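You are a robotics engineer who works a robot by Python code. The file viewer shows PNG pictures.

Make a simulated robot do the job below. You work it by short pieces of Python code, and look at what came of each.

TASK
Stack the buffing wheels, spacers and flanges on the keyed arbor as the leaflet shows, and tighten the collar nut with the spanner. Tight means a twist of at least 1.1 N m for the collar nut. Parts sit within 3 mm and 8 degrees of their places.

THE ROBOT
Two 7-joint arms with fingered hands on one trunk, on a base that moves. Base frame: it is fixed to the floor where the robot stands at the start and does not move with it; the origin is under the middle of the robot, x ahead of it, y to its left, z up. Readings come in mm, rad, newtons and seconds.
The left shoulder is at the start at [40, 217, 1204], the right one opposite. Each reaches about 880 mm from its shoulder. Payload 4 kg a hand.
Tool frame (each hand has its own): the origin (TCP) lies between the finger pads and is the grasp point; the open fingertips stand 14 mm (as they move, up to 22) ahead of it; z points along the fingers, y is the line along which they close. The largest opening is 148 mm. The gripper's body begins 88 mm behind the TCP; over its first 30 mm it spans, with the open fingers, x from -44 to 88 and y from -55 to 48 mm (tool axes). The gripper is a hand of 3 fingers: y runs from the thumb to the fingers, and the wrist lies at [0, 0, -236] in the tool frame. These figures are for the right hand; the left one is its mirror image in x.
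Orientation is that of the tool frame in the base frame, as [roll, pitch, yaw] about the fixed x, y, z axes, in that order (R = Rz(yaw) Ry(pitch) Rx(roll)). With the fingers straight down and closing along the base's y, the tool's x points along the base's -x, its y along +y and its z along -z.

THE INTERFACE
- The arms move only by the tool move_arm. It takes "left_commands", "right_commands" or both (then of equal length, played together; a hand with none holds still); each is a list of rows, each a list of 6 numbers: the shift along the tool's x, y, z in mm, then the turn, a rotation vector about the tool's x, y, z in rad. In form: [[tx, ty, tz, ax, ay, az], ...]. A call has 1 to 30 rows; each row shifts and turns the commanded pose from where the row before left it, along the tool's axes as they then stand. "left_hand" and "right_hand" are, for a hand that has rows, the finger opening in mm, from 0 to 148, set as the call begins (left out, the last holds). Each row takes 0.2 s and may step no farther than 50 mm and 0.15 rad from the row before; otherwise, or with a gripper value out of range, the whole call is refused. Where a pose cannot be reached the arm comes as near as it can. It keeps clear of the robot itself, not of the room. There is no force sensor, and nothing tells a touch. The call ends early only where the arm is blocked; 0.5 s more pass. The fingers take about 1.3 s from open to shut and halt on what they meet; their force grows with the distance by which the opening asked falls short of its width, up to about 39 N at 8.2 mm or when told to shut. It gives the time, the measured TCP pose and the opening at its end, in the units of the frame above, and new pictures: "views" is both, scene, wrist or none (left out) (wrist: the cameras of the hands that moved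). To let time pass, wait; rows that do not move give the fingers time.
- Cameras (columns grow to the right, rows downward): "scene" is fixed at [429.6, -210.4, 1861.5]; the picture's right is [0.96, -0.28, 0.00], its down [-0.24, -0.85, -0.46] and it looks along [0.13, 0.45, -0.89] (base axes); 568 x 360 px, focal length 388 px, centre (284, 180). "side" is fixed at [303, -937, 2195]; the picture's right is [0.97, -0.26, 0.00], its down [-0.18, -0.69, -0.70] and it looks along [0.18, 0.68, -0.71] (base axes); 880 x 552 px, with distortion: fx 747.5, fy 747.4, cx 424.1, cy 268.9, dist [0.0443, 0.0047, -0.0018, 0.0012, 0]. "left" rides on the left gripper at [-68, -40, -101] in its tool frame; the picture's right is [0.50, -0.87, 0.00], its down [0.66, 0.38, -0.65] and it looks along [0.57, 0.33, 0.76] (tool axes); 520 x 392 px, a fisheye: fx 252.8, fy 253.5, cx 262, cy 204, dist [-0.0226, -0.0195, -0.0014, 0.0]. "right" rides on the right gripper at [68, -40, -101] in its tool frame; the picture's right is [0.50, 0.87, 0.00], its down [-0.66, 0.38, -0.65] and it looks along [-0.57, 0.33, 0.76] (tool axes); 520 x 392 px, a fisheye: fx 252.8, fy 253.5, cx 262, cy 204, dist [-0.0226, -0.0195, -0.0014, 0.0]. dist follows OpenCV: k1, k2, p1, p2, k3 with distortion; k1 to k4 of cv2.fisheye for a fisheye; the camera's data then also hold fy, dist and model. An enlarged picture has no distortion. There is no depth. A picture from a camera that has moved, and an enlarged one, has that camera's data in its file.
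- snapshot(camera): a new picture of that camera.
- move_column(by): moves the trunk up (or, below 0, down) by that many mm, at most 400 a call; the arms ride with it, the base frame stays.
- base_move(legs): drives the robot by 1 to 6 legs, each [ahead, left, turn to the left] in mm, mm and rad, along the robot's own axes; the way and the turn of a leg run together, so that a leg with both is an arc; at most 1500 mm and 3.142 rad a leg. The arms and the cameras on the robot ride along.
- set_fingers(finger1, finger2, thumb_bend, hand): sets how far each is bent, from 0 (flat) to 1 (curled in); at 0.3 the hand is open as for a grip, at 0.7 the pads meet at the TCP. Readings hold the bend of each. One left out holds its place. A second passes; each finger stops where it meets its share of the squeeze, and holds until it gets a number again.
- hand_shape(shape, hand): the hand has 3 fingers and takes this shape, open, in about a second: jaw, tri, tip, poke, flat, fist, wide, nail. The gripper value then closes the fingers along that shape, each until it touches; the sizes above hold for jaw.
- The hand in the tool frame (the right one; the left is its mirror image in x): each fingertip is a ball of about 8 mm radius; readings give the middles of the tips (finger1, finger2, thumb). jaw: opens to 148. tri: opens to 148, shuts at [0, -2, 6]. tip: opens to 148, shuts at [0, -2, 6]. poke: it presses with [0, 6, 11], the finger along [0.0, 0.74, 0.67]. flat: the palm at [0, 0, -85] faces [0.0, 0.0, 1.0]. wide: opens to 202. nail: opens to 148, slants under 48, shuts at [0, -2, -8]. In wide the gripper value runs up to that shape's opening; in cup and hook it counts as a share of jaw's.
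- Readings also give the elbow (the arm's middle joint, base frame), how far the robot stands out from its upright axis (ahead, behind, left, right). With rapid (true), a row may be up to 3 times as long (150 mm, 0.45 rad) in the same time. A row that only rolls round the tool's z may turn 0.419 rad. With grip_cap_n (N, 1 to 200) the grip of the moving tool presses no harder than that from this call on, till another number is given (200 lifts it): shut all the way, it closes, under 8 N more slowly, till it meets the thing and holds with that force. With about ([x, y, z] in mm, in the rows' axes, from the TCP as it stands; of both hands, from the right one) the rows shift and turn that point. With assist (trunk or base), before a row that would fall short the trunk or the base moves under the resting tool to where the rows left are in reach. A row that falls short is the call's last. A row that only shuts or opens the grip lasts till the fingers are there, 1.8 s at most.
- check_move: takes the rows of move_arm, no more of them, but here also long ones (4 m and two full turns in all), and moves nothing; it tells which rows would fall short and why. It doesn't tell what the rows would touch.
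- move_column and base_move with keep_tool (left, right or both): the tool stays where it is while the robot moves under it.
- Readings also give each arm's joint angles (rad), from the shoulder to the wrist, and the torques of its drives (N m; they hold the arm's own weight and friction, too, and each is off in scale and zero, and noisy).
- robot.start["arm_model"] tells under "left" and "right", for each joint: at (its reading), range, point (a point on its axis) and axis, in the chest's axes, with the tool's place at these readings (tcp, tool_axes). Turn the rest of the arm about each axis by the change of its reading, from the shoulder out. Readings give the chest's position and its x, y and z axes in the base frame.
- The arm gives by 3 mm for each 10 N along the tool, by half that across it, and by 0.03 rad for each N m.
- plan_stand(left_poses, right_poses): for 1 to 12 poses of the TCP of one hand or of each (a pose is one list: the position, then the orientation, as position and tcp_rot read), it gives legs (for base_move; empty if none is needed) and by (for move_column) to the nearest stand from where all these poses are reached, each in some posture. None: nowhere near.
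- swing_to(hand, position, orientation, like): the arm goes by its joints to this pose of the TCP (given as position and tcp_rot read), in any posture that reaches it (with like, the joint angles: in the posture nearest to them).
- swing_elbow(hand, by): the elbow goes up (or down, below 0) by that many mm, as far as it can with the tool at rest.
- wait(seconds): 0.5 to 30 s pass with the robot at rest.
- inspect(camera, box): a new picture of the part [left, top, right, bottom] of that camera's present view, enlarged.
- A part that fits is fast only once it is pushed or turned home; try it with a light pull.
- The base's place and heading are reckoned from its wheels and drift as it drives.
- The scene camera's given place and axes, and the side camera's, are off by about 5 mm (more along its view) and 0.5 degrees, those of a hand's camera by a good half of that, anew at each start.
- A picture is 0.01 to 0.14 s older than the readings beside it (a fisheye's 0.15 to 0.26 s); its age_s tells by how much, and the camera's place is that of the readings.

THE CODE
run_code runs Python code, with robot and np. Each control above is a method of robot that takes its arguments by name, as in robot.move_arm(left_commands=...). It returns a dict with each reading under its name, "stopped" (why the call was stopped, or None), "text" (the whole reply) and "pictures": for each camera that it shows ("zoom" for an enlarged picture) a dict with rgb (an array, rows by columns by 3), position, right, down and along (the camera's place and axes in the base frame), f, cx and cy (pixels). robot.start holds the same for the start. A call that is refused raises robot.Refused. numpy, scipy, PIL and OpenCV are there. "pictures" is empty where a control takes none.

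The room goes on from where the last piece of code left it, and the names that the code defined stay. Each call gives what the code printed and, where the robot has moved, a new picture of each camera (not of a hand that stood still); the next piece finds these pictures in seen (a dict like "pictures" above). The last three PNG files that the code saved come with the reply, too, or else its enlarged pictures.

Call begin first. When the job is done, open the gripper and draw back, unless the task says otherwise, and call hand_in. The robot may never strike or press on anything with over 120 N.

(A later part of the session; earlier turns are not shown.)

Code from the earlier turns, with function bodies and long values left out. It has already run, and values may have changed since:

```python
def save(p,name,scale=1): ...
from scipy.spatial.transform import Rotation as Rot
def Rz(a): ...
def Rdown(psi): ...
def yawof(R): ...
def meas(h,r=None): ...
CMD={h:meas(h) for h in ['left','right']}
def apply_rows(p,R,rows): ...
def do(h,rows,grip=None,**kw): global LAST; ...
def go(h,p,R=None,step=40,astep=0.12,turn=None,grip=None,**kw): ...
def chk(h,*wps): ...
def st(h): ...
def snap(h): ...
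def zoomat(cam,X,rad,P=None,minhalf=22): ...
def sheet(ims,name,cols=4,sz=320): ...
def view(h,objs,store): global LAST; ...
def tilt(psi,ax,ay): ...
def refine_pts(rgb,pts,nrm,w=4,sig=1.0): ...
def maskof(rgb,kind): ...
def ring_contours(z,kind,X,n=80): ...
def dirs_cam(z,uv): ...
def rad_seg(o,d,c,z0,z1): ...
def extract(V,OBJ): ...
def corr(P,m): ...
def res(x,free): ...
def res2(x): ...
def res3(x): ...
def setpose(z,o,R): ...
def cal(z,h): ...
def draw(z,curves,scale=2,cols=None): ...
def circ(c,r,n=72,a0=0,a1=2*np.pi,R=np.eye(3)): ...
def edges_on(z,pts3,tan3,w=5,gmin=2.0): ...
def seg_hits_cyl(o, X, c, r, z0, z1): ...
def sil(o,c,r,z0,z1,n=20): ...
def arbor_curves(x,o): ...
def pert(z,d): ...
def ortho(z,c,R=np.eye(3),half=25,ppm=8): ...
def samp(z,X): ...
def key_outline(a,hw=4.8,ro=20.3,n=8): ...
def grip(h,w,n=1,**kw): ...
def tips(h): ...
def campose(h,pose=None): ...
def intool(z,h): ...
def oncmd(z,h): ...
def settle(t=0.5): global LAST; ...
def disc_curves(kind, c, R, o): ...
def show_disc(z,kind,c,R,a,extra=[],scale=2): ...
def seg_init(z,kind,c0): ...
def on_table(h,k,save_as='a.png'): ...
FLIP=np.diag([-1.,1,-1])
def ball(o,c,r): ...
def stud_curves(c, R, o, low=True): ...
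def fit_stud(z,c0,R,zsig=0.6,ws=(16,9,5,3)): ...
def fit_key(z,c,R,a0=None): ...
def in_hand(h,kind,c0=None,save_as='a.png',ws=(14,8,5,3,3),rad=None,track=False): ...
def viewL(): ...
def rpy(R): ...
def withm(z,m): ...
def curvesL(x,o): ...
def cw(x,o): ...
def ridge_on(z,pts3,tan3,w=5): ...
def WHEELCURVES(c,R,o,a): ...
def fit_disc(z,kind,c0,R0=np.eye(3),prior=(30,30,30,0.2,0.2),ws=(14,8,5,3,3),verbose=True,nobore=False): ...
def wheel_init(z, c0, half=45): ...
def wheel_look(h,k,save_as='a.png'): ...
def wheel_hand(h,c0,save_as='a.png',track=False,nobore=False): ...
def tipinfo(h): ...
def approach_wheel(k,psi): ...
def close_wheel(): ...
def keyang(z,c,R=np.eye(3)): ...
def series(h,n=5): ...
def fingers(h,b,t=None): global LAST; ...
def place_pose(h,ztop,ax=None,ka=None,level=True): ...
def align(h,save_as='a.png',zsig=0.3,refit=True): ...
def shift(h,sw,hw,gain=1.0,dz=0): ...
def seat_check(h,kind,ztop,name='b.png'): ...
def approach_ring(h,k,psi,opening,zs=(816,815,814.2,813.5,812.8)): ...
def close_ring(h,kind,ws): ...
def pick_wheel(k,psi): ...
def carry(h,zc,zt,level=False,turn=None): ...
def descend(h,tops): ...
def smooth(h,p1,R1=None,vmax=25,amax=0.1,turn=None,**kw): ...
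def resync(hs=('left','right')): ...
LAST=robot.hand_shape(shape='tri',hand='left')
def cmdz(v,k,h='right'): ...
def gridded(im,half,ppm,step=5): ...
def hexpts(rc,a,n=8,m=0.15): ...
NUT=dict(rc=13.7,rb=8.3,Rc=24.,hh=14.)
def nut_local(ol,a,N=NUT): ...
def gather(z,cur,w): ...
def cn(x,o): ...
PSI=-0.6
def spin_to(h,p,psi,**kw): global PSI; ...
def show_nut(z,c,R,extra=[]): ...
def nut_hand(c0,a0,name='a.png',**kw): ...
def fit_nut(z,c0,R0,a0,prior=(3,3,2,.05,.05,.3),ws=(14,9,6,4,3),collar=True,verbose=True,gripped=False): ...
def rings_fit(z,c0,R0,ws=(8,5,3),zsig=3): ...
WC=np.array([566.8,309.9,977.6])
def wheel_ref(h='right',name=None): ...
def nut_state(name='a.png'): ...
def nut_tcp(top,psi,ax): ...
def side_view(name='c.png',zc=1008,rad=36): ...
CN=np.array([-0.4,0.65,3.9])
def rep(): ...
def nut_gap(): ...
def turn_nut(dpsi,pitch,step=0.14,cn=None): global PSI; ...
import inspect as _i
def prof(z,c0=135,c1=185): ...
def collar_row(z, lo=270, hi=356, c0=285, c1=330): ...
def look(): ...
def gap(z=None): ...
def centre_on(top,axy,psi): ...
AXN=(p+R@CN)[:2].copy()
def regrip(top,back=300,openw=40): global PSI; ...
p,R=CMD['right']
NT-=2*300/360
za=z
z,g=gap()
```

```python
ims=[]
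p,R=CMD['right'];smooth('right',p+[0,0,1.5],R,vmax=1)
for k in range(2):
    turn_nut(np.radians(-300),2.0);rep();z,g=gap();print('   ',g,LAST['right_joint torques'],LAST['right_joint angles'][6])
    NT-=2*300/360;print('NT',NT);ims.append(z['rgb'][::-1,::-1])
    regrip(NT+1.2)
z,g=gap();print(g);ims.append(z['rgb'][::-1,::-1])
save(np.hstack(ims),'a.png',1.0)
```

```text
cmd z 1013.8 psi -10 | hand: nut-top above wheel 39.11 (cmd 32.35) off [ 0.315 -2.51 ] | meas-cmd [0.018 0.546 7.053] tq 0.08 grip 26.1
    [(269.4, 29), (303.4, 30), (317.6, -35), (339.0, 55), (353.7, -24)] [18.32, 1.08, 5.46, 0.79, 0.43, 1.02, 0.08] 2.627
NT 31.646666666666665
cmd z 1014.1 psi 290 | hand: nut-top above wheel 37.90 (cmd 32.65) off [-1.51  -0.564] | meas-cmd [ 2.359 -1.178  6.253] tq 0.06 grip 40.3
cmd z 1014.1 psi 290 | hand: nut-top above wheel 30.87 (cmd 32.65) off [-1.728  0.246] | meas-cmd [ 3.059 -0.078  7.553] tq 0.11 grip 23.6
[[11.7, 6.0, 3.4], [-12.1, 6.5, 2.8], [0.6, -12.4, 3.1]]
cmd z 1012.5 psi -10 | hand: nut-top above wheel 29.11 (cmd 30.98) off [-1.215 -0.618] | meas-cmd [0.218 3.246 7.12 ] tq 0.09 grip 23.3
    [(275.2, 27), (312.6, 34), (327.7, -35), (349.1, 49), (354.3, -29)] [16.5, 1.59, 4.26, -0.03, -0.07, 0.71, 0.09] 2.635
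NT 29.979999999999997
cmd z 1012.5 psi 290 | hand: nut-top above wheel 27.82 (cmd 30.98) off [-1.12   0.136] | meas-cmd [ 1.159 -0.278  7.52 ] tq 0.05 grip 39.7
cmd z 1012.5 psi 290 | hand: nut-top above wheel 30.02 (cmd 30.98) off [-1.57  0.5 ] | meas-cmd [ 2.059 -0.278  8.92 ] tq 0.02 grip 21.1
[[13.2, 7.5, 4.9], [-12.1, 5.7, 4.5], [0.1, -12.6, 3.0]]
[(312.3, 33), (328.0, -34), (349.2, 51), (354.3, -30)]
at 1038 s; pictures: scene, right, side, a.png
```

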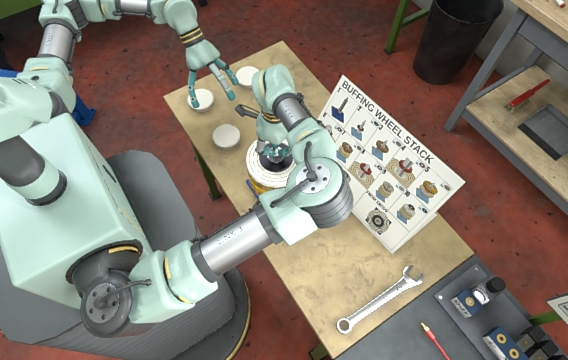

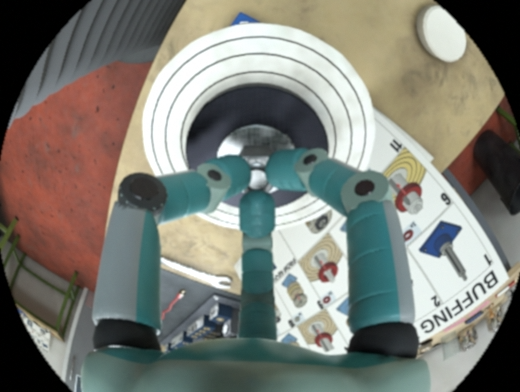

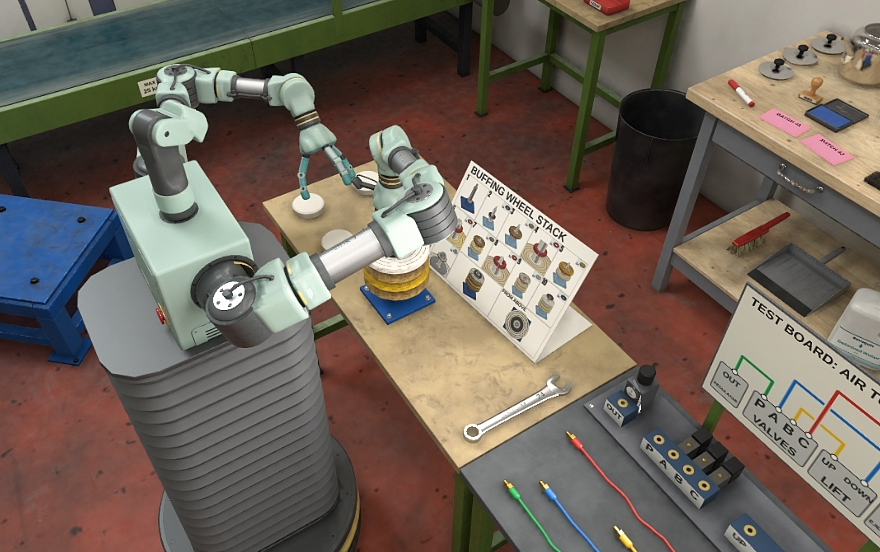

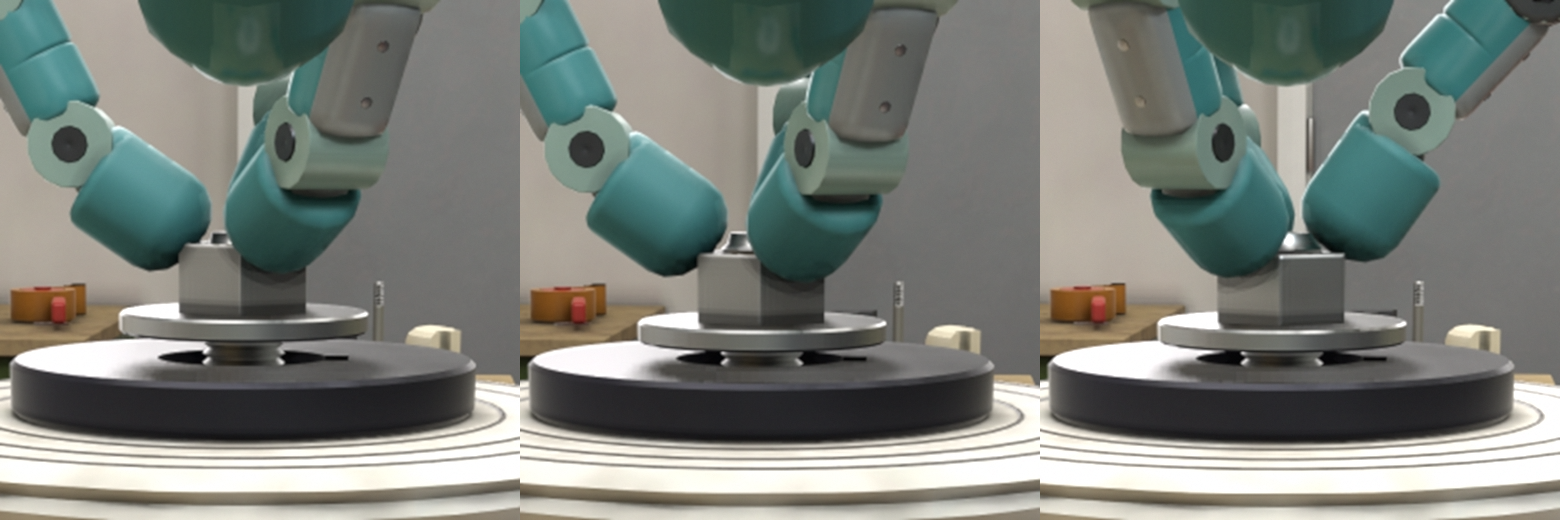

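```python
p,R=CMD['right'];smooth('right',p+[0,0,6],R,vmax=3)
grip('right',44,3)
p,R=CMD['right'];smooth('right',p+[0,0,10],R,vmax=5);settle()
rep();st('right')
z,g=gap();print(g)
save(z['rgb'][::-1,::-1],'a.png',1.5)
```

```text
cmd z 1028.5 psi 290 | hand: nut-top above wheel 43.05 (cmd 46.98) off [-0.875  0.622] | meas-cmd [ 0.259 -0.178  7.62 ] tq 0.06 grip 43.1
right p [ 566.3  309.8 1036.1] yaw -69.9 err [ 0.259 -0.178  7.62 ] rot err(deg) [-0.258 -0.13   0.065] grip 43.1 q [1.89, 0.192, -1.822, 1.651, -1.765, 1.639, -2.307] chest z 1213.7
[(312.4, 34), (327.6, -35), (349.0, 49), (354.2, -29)]
at 1042 s; pictures: scene, right, side, a.png
```

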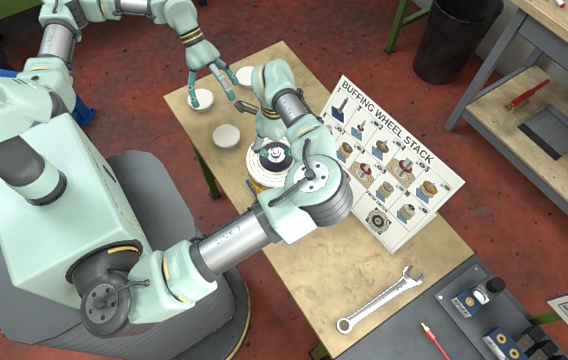

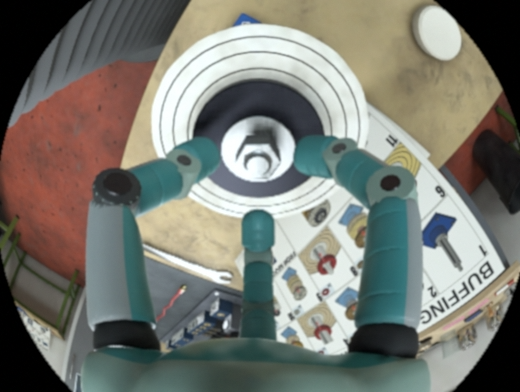

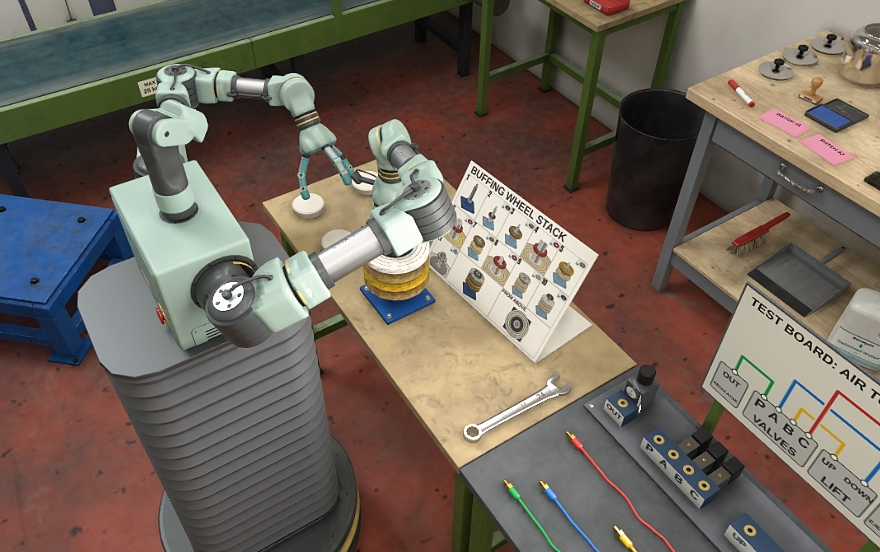

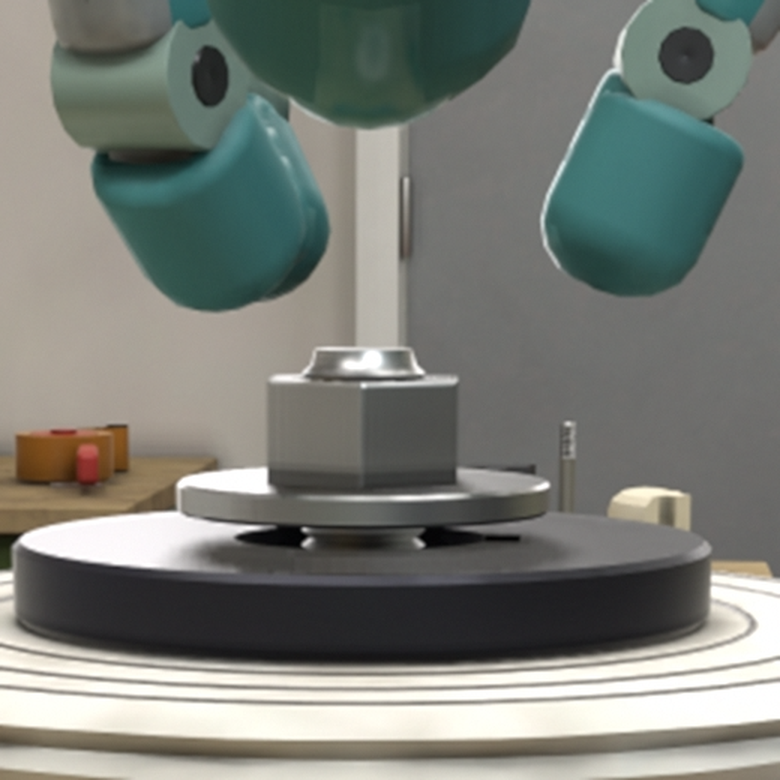

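```python
ps=[]
for k in range(5):
    settle();ps.append(meas('right')[0])
print(np.array(ps)-CMD['right'][0])
```

```text
[[ 0.359 -0.178  7.52 ]
 [ 0.359 -0.178  7.52 ]
 [ 0.259 -0.178  7.52 ]
 [ 0.259 -0.078  7.52 ]
 [ 0.259 -0.178  7.52 ]]
at 1045 s; pictures: scene, side
```

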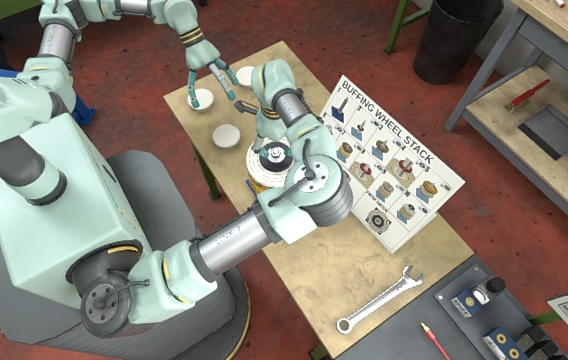

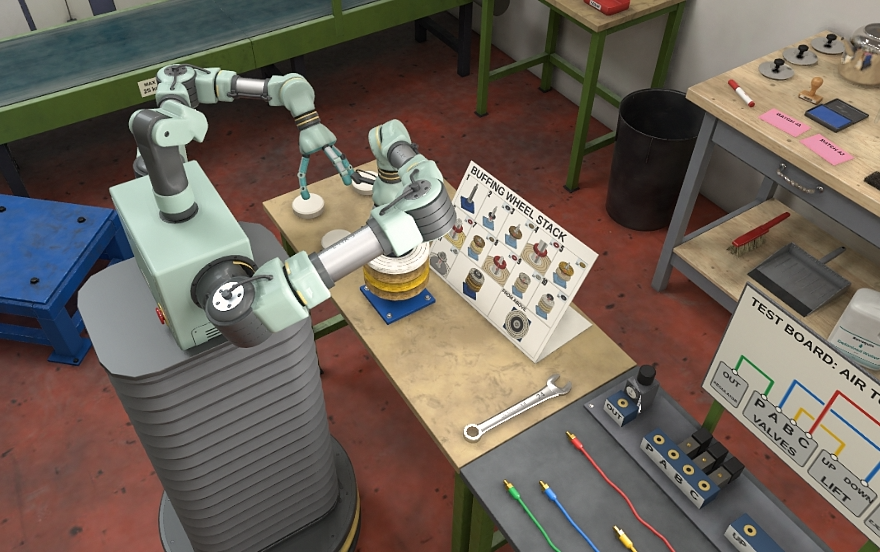

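```python
resync(('right',));settle()
rep();st('right')
def nut_world(c0,a0,name='a.png',h='right',**kw):
    z=oncmd(zoomat(h,np.array(c0)-[0,0,6],32,oncmd(snap(h),h)),h);c,R,a=fit_nut(z,c0,np.eye(3),a0,prior=kw.pop('prior',(3,3,2,.005,.005,.3)),**kw)
    if name: save(show_nut(z,c,R),name,0.7)
    return c,a
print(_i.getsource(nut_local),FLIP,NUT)
c,a=nut_world([566.8,309.9,1007.5],np.radians(290))
```

```text
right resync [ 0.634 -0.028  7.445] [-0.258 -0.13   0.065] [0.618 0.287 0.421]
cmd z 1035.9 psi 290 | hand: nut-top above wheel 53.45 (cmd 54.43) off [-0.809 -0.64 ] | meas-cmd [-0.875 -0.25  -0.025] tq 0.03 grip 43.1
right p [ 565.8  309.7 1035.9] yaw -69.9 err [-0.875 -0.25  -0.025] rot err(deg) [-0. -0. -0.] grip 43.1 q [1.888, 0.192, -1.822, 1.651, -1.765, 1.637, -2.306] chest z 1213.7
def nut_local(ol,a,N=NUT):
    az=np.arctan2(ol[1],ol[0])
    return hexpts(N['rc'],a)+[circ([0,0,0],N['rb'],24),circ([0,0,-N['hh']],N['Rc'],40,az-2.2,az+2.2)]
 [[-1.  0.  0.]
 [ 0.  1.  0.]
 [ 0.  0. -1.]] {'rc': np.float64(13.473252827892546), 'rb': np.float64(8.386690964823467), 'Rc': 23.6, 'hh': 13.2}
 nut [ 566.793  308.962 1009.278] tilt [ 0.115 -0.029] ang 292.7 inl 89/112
at 1050 s; pictures: scene, side, a.png
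```

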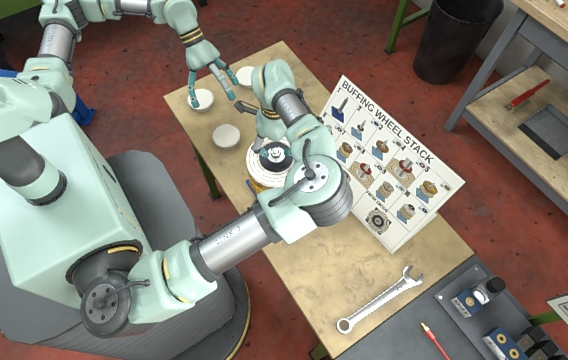

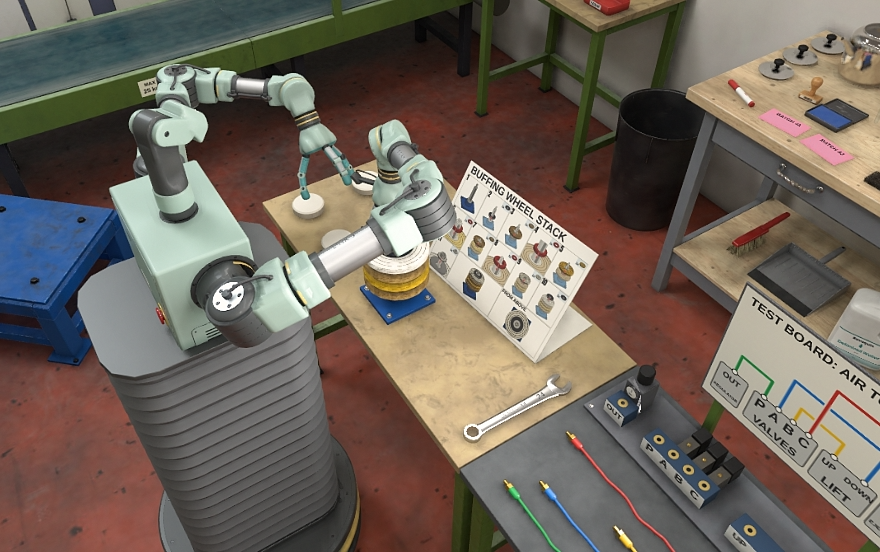

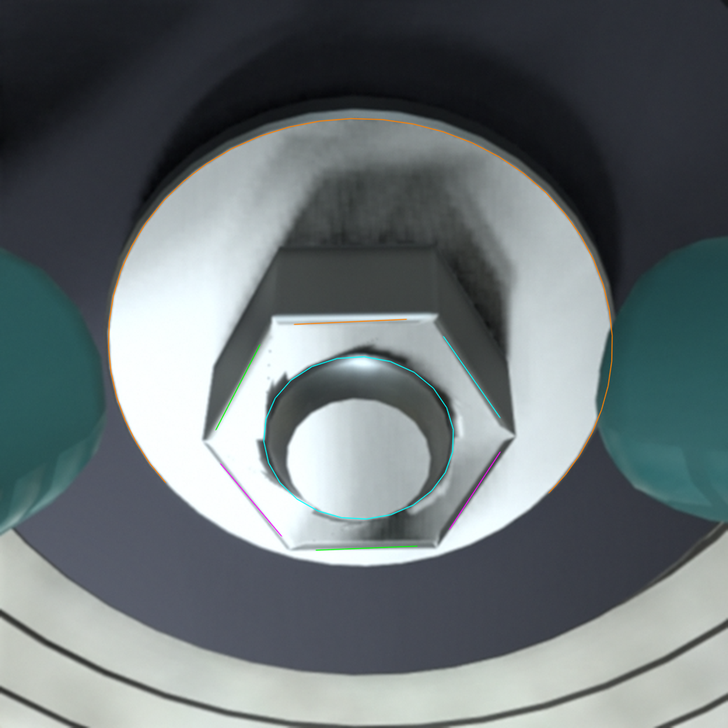

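```python
NT=30.0
def take_nut(top,psi,wfin=20):
    global PSI
    spin_to('right',centre_on(WC[2]+top+8,AXN,psi),psi,vmax=10,amax=0.14)
    grip('right',34,2)
    smooth('right',centre_on(WC[2]+top-0.4,AXN,PSI),Rdown(PSI),vmax=2.5);settle();rep()
    for w in (27,23,wfin): grip('right',w,2)
    settle();rep();print(LAST['right_fingertips'])
take_nut(NT,np.radians(292.7))
za,g=gap();print(g)
for k in range(3):
    turn_nut(np.radians(-100),2.0);rep();print('  ',LAST['right_fingertips'])
NT-=2*300/360
z,g=gap();print(g)
save(np.hstack([za['rgb'][::-1,::-1],z['rgb'][::-1,::-1]]),'a.png',1.2)
```

```text
cmd z 1011.1 psi 293 | hand: nut-top above wheel 30.53 (cmd 29.60) off [-0.071 -0.975] | meas-cmd [-0.935  0.257  0.8  ] tq 0.08 grip 34.6
cmd z 1011.1 psi 293 | hand: nut-top above wheel 28.20 (cmd 29.60) off [ 0.216 -0.82 ] | meas-cmd [ 0.165  0.257 -1.3  ] tq 0.01 grip 30.2
[[13.4, 8.0, 2.7], [-15.3, 8.1, 3.0], [0.2, -15.0, 1.9]]
[(326.7, -23), (348.9, 49), (354.1, -29)]
cmd z 1010.5 psi 193 | hand: nut-top above wheel 27.98 (cmd 29.04) off [-0.495  0.168] | meas-cmd [ 0.464  0.453 -1.044] tq 0.11 grip 30.1
   [[14.9, 8.0, 3.5], [-15.4, 8.9, 3.5], [0.3, -16.1, 1.7]]
cmd z 1010.0 psi 93 | hand: nut-top above wheel 27.53 (cmd 28.49) off [0.387 1.377] | meas-cmd [-0.457  0.644 -1.289] tq 0.07 grip 29.8
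   [[12.9, 9.2, 3.2], [-15.8, 7.8, 3.0], [0.3, -15.2, 2.1]]
cmd z 1009.4 psi -7 | hand: nut-top above wheel 27.14 (cmd 27.93) off [ 0.792 -0.225] | meas-cmd [ 1.191 -0.231 -1.433] tq 0.09 grip 29.8
   [[15.2, 8.1, 3.0], [-13.8, 9.1, 3.8], [0.3, -15.2, 2.1]]
[]
at 1068 s; pictures: scene, right, side, a.png
```

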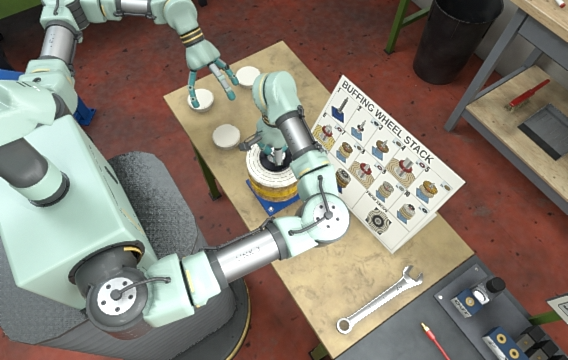

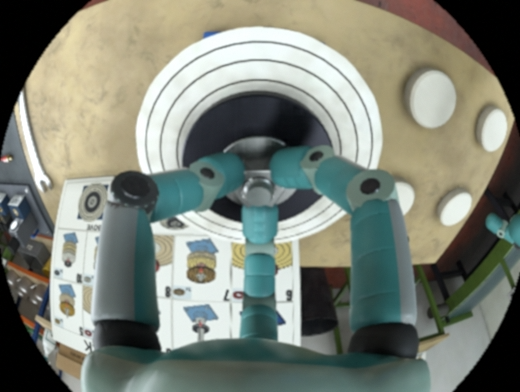

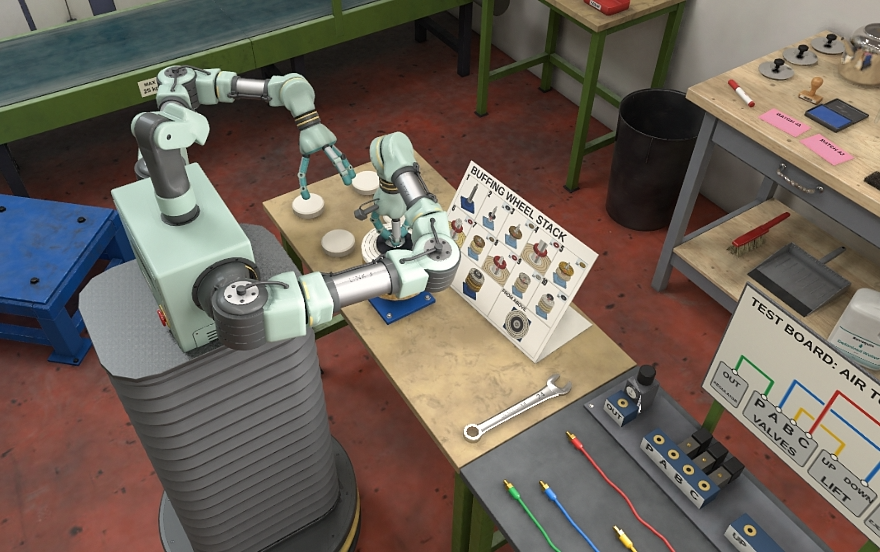

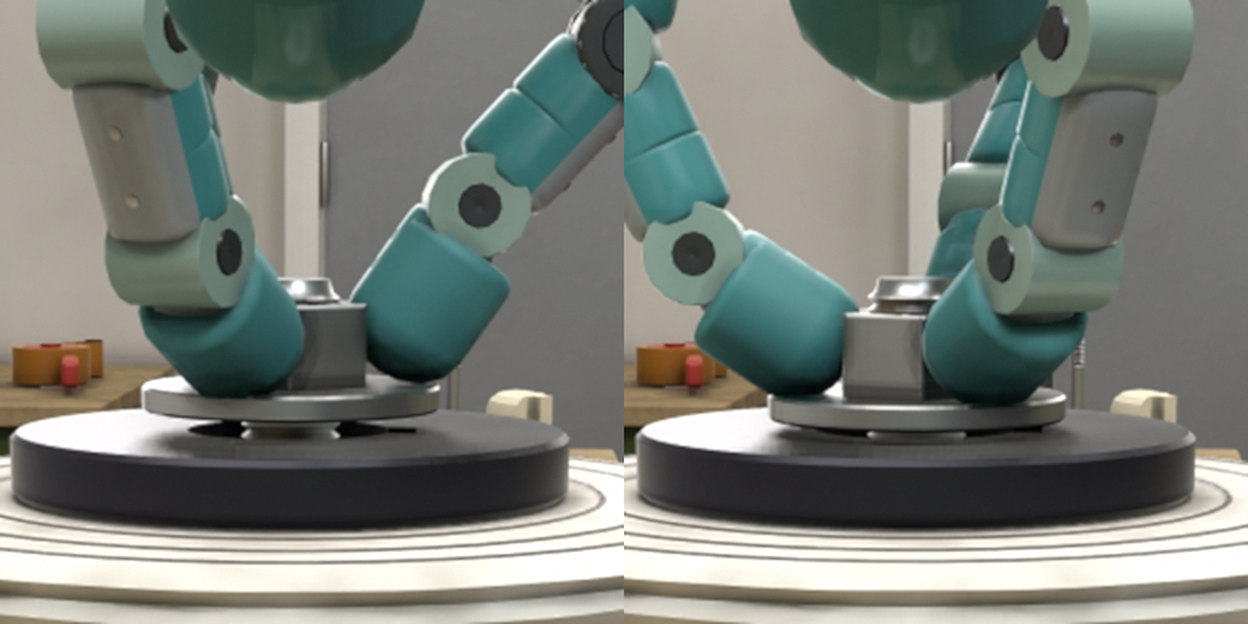

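```python
grip('right',44,3);settle();st('right')
p,R=CMD['right'];smooth('right',p+[0,0,14],R,vmax=4)
turn_nut(np.radians(300),0,step=0.148);st('right')
p,R=CMD['right'];smooth('right',p+[0,0,12],R,vmax=4);settle();st('right')
c,a=nut_world([566.8,309.9,WC[2]+NT],np.radians(292.7));rep()
z=side_view(None,zc=995,rad=20)
save(z['rgb'][::-1,::-1],'b.png',1.6)
```

```text
right p [ 566.   307.9 1010.5] yaw -7.0 err [-0.309 -1.331  1.067] rot err(deg) [0.062 0.223 0.276] grip 44.7 q [1.485, 0.201, -1.316, 1.665, -2.459, 2.278, 2.602] chest z 1206.6
right p [ 566.7  309.  1025.2] yaw -67.4 err [ 0.665 -0.943  1.767] rot err(deg) [ 0.124  0.15  -0.114] grip 44.7 q [1.878, 0.199, -1.82, 1.658, -1.77, 1.627, -2.344] chest z 1208.5
right p [ 565.7  308.5 1036.4] yaw -67.4 err [-0.335 -1.443  0.967] rot err(deg) [ 0.124  0.15  -0.114] grip 44.7 q [1.897, 0.199, -1.813, 1.653, -1.754, 1.642, -2.358] chest z 1208.5
 nut [ 567.098  309.517 1005.942] tilt [ 0.186 -0.073] ang 296.6 inl 79/112
cmd z 1035.4 psi 293 | hand: nut-top above wheel 54.79 (cmd 53.93) off [ 0.218 -0.19 ] | meas-cmd [-0.335 -1.443  0.967] tq 0.1 grip 44.7
at 1083 s; pictures: scene, right, side, a.png, b.png
```

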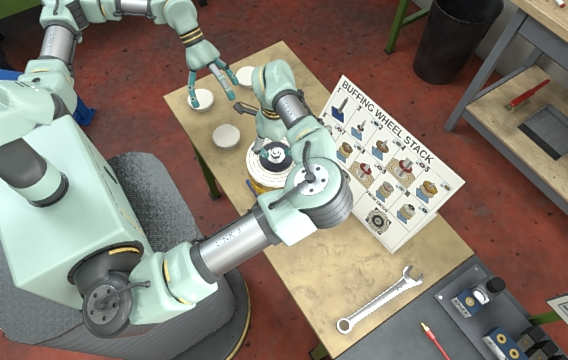

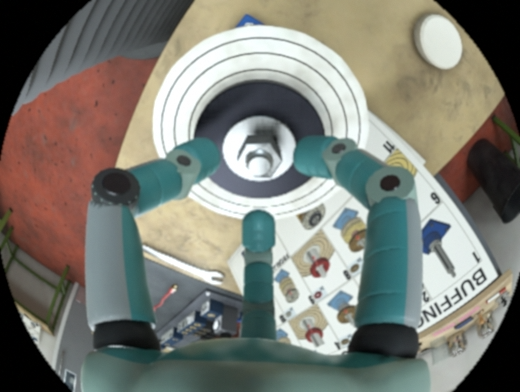

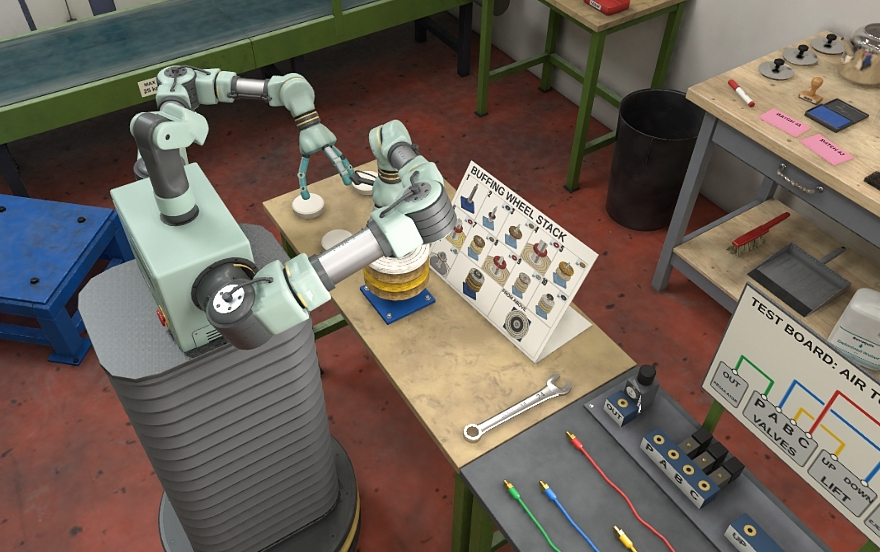

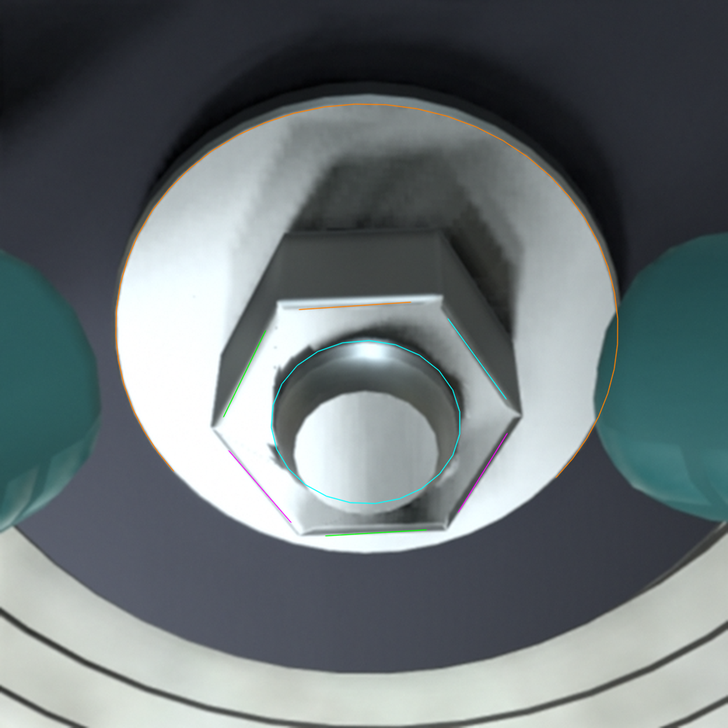

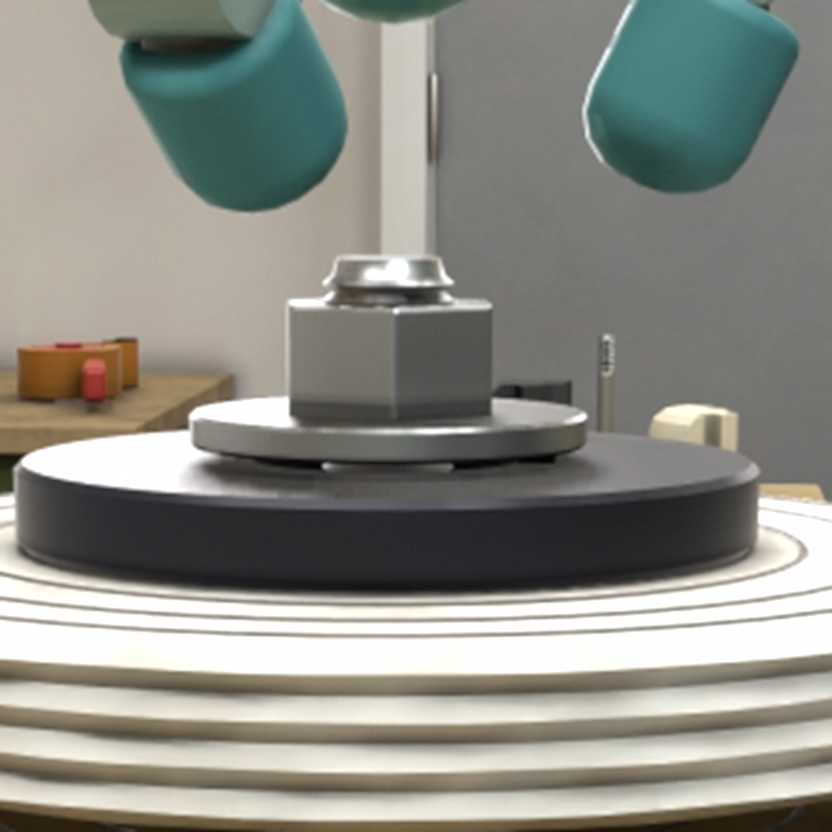

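```python
resync(('right',))
take_nut(NT+0.5,np.radians(295.5),wfin=21)
def yerr():
    p,R=meas('right');return np.degrees(Rot.from_matrix(R@CMD['right'][1].T).as_rotvec())[2]
for k in range(15):
    turn_nut(np.radians(-20),2.0)
    tq=[LAST['right_joint torques'][6]]
    print('psi %.0f yerr %.2f tq %.2f grip %.1f'%(np.degrees(PSI),yerr(),tq[0],LAST['right_grip_width']),meas('right')[0]-CMD['right'][0],np.round(np.array(LAST['right_fingertips'])[:,:2].ravel(),1))
    if abs(tq[0]-0.07)>0.15: break
z=side_view(None,zc=995,rad=20)
save(z['rgb'][::-1,::-1],'b.png',1.6)
```

```text
right resync [ 0.44  -0.693  1.167] [ 0.124  0.15  -0.114] [0.54  0.658 1.109]
cmd z 1009.9 psi 296 | hand: nut-top above wheel 29.18 (cmd 28.43) off [ 0.075 -0.965] | meas-cmd [ 0.37   0.094 -0.033] tq 0.08 grip 34.2
cmd z 1009.9 psi 296 | hand: nut-top above wheel 28.06 (cmd 28.43) off [ 0.235 -1.038] | meas-cmd [ 0.67   0.194 -0.533] tq 0.05 grip 29.4
[[14.5, 8.2, 2.8], [-14.6, 9.3, 3.3], [0.8, -15.4, 2.4]]
psi 276 yerr 0.30 tq 0.08 grip 29.4 [ 0.797  0.139 -0.522] [ 14.5   8.2 -14.4   9.4   0.8 -15.4]
psi 256 yerr 0.19 tq 0.12 grip 29.4 [ 0.841  0.225 -0.511] [ 14.5   8.2 -14.4   9.4   0.8 -15.4]
psi 236 yerr -0.04 tq 0.09 grip 29.4 [-0.479 -0.523 -0.7  ] [ 14.5   8.2 -14.4   9.4   0.8 -15.4]
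psi 216 yerr -0.09 tq 0.09 grip 29.4 [-0.437 -0.486 -0.689] [ 14.5   8.2 -13.7   8.7   0.8 -15.4]
psi 196 yerr 0.08 tq 0.13 grip 29.4 [-0.6   -0.458 -0.778] [ 14.5   8.2 -14.3   9.2   0.8 -15.4]
psi 176 yerr 0.60 tq 0.44 grip 28.9 [-1.638 -0.141 -0.667] [ 16.    5.2 -11.9  11.4   0.8 -15.4]
at 1105 s; pictures: scene, right, side, b.png
```

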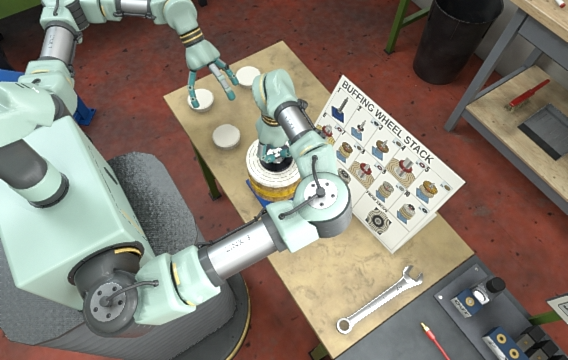

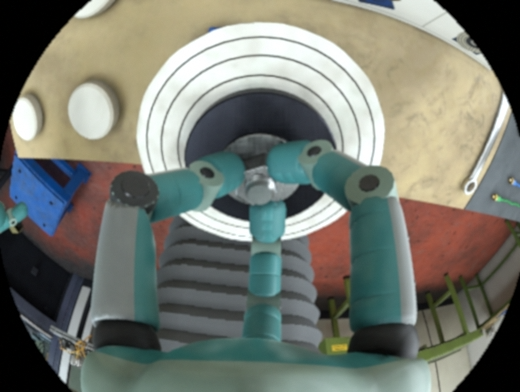

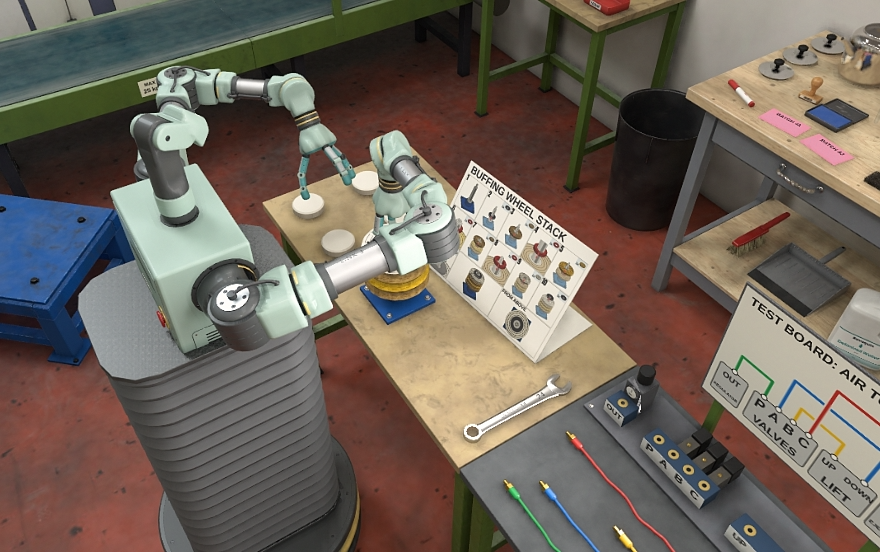

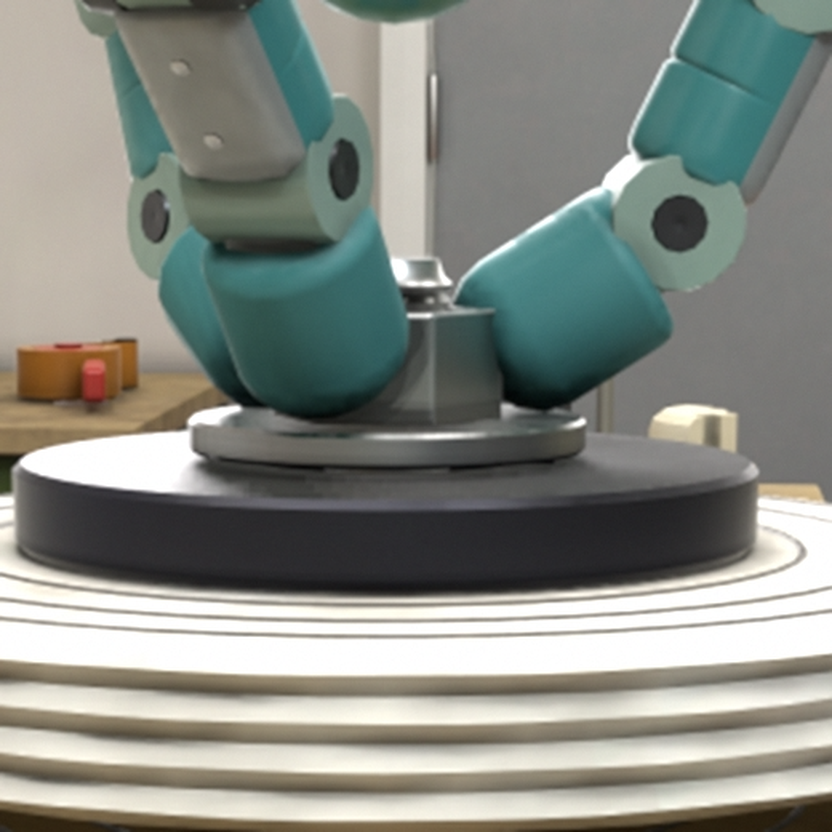

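```python
turn_nut(np.radians(6),2.0);print(LAST['right_joint torques'][6],LAST['right_fingertips'])
grip('right',48,3);settle();st('right')
p,R=CMD['right'];smooth('right',p+[0,0,28],R,vmax=5);settle();st('right')
resync(('right',));settle()
NT=27.7
c,a=nut_world([566.8,309.9,WC[2]+NT],np.radians(190));rep()
z=side_view(None,zc=995,rad=20);ZSNUG=z
save(z['rgb'][::-1,::-1],'b.png',1.6)
```

```text
0.46 [[14.7, 6.9, 3.4], [-13.2, 10.6, 3.2], [0.8, -15.4, 2.4]]
right p [ 568.4  310.6 1009.9] yaw -178.5 err [1.229 0.115 0.6  ] rot err(deg) [0.026 0.287 0.047] grip 47.5 q [1.756, 0.211, -1.691, 1.649, -1.948, 1.777, -0.442] chest z 1204.3
right p [ 568.6  311.9 1037.5] yaw -178.5 err [1.429 1.415 0.2  ] rot err(deg) [0.026 0.287 0.047] grip 47.5 q [1.808, 0.209, -1.676, 1.632, -1.911, 1.813, -0.475] chest z 1204.3
right resync [0.779 0.19  0.6  ] [0.026 0.287 0.047] [0.415 0.228 0.6  ]
 nut [ 566.157  310.284 1006.714] tilt [-0.096  0.036] ang 194.4 inl 87/112
cmd z 1037.9 psi 182 | hand: nut-top above wheel 56.23 (cmd 56.40) off [-1.945  0.152] | meas-cmd [ 0.25   0.225 -0.1  ] tq 0.09 grip 47.5
at 1116 s; pictures: scene, right, side, a.png, b.png
```

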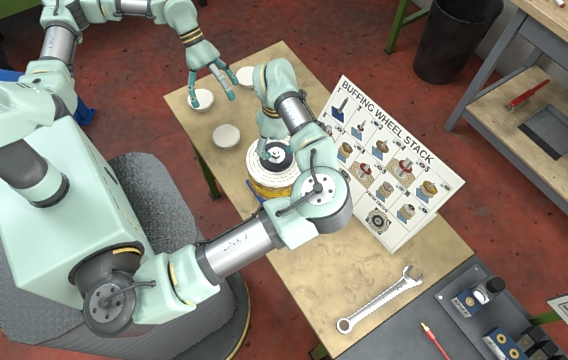

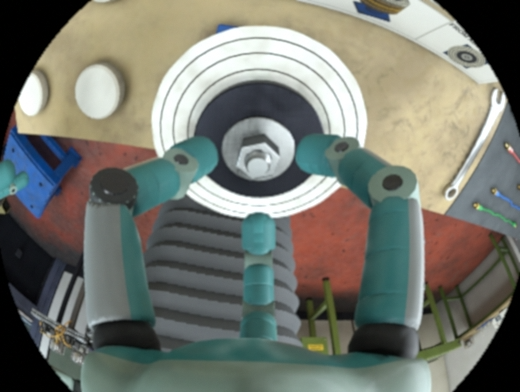

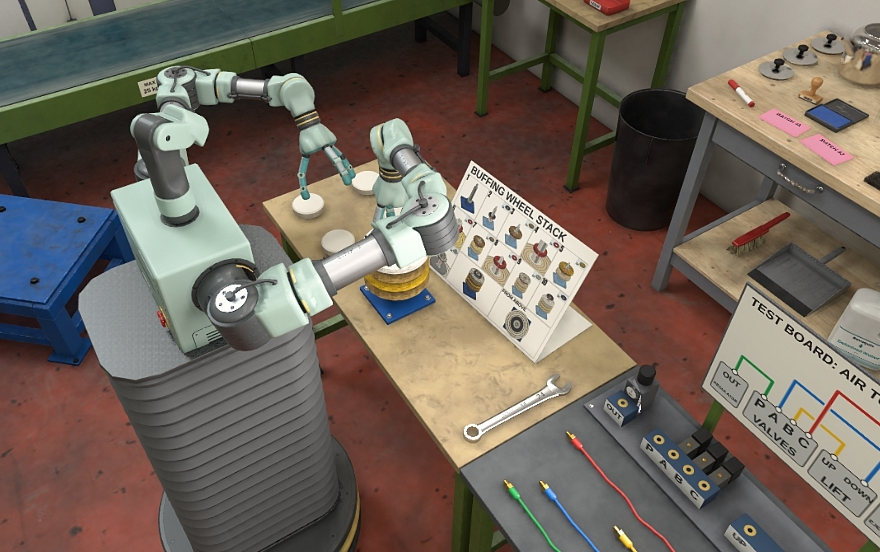

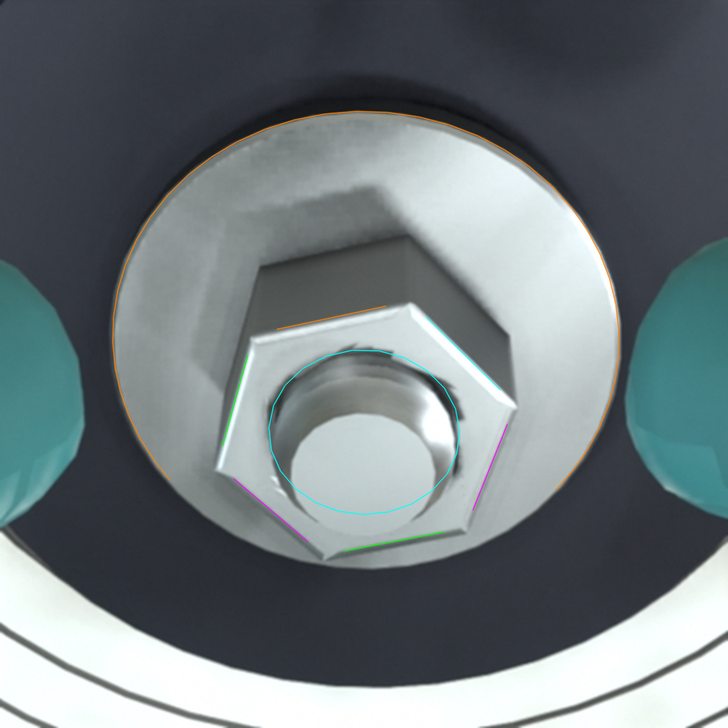

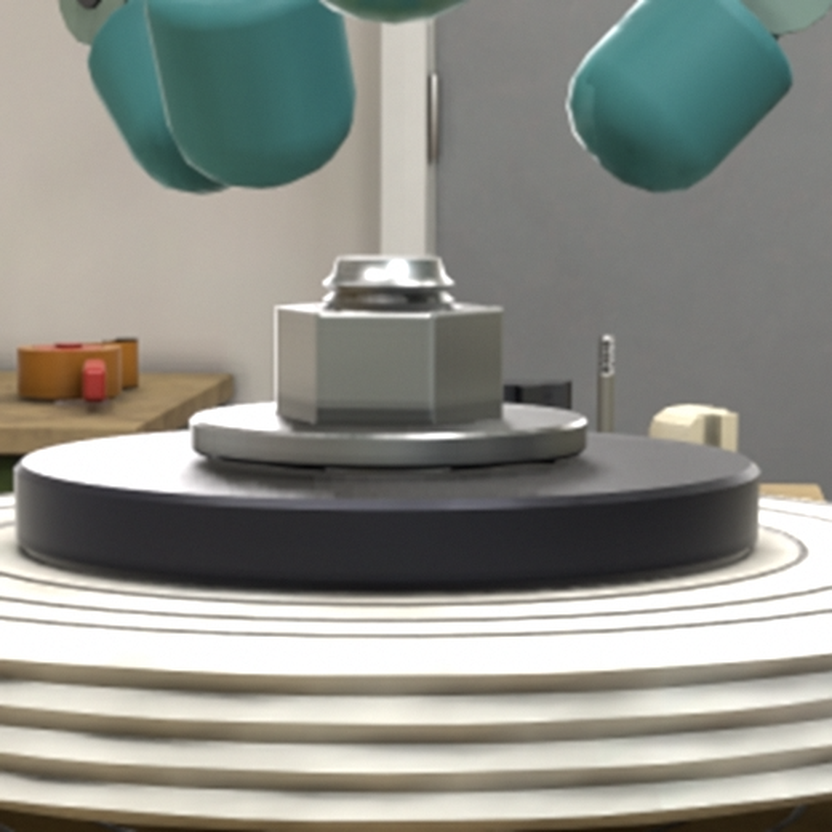

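```python
NUTA=np.radians(194.4)
p,R=CMD['right']
smooth('right',np.array([567,310,1100.]),Rdown(PSI),vmax=25)
chk('right',([700,-20,1080],np.radians(100)),([745,-90,1000],np.radians(17)),([745,-90,815],np.radians(17)))
spin_to('right',np.array([700,-20,1080.]),np.radians(60),vmax=35,amax=0.14)
spin_to('right',np.array([760,-85,960.]),np.radians(17),vmax=30,amax=0.14)
settle();st('right')
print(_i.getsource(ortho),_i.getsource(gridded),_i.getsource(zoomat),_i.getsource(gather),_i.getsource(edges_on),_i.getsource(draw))
```

```text
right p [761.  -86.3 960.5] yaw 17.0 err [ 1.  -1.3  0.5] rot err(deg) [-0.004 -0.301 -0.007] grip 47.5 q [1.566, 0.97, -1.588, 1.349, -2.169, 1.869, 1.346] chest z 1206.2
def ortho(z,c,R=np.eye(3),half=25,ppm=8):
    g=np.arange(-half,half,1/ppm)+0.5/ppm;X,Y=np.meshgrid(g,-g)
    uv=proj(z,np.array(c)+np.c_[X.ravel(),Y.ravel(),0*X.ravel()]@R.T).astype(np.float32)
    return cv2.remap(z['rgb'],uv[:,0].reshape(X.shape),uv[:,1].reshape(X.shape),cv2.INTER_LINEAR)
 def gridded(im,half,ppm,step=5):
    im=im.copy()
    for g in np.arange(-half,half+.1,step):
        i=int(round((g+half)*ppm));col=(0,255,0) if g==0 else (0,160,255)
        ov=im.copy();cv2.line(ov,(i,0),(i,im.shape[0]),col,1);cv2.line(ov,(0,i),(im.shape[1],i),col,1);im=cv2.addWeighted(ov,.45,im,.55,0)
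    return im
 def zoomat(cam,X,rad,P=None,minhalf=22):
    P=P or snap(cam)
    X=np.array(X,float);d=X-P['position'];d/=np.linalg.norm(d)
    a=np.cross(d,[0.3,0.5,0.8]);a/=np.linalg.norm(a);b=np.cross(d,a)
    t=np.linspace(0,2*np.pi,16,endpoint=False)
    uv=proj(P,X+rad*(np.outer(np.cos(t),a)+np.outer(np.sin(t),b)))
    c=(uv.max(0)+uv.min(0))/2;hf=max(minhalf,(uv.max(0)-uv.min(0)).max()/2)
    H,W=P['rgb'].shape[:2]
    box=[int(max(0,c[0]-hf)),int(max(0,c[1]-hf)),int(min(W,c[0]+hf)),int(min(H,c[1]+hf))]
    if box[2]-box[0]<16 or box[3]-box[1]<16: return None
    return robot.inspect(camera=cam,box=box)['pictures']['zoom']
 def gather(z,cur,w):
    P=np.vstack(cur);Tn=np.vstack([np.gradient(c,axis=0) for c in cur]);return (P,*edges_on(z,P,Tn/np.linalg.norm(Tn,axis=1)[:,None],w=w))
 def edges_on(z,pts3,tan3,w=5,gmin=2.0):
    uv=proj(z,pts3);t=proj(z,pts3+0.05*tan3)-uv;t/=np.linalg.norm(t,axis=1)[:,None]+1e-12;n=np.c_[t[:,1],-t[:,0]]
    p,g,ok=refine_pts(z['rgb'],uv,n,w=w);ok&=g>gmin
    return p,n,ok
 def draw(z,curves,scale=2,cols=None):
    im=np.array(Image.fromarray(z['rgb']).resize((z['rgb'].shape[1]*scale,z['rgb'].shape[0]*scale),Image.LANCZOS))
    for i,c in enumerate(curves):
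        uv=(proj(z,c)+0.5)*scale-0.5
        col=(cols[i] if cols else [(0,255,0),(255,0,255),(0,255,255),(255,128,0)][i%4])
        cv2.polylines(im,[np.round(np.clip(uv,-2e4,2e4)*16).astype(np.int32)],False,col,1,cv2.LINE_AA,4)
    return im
at 1126 s; pictures: scene, right, side
```

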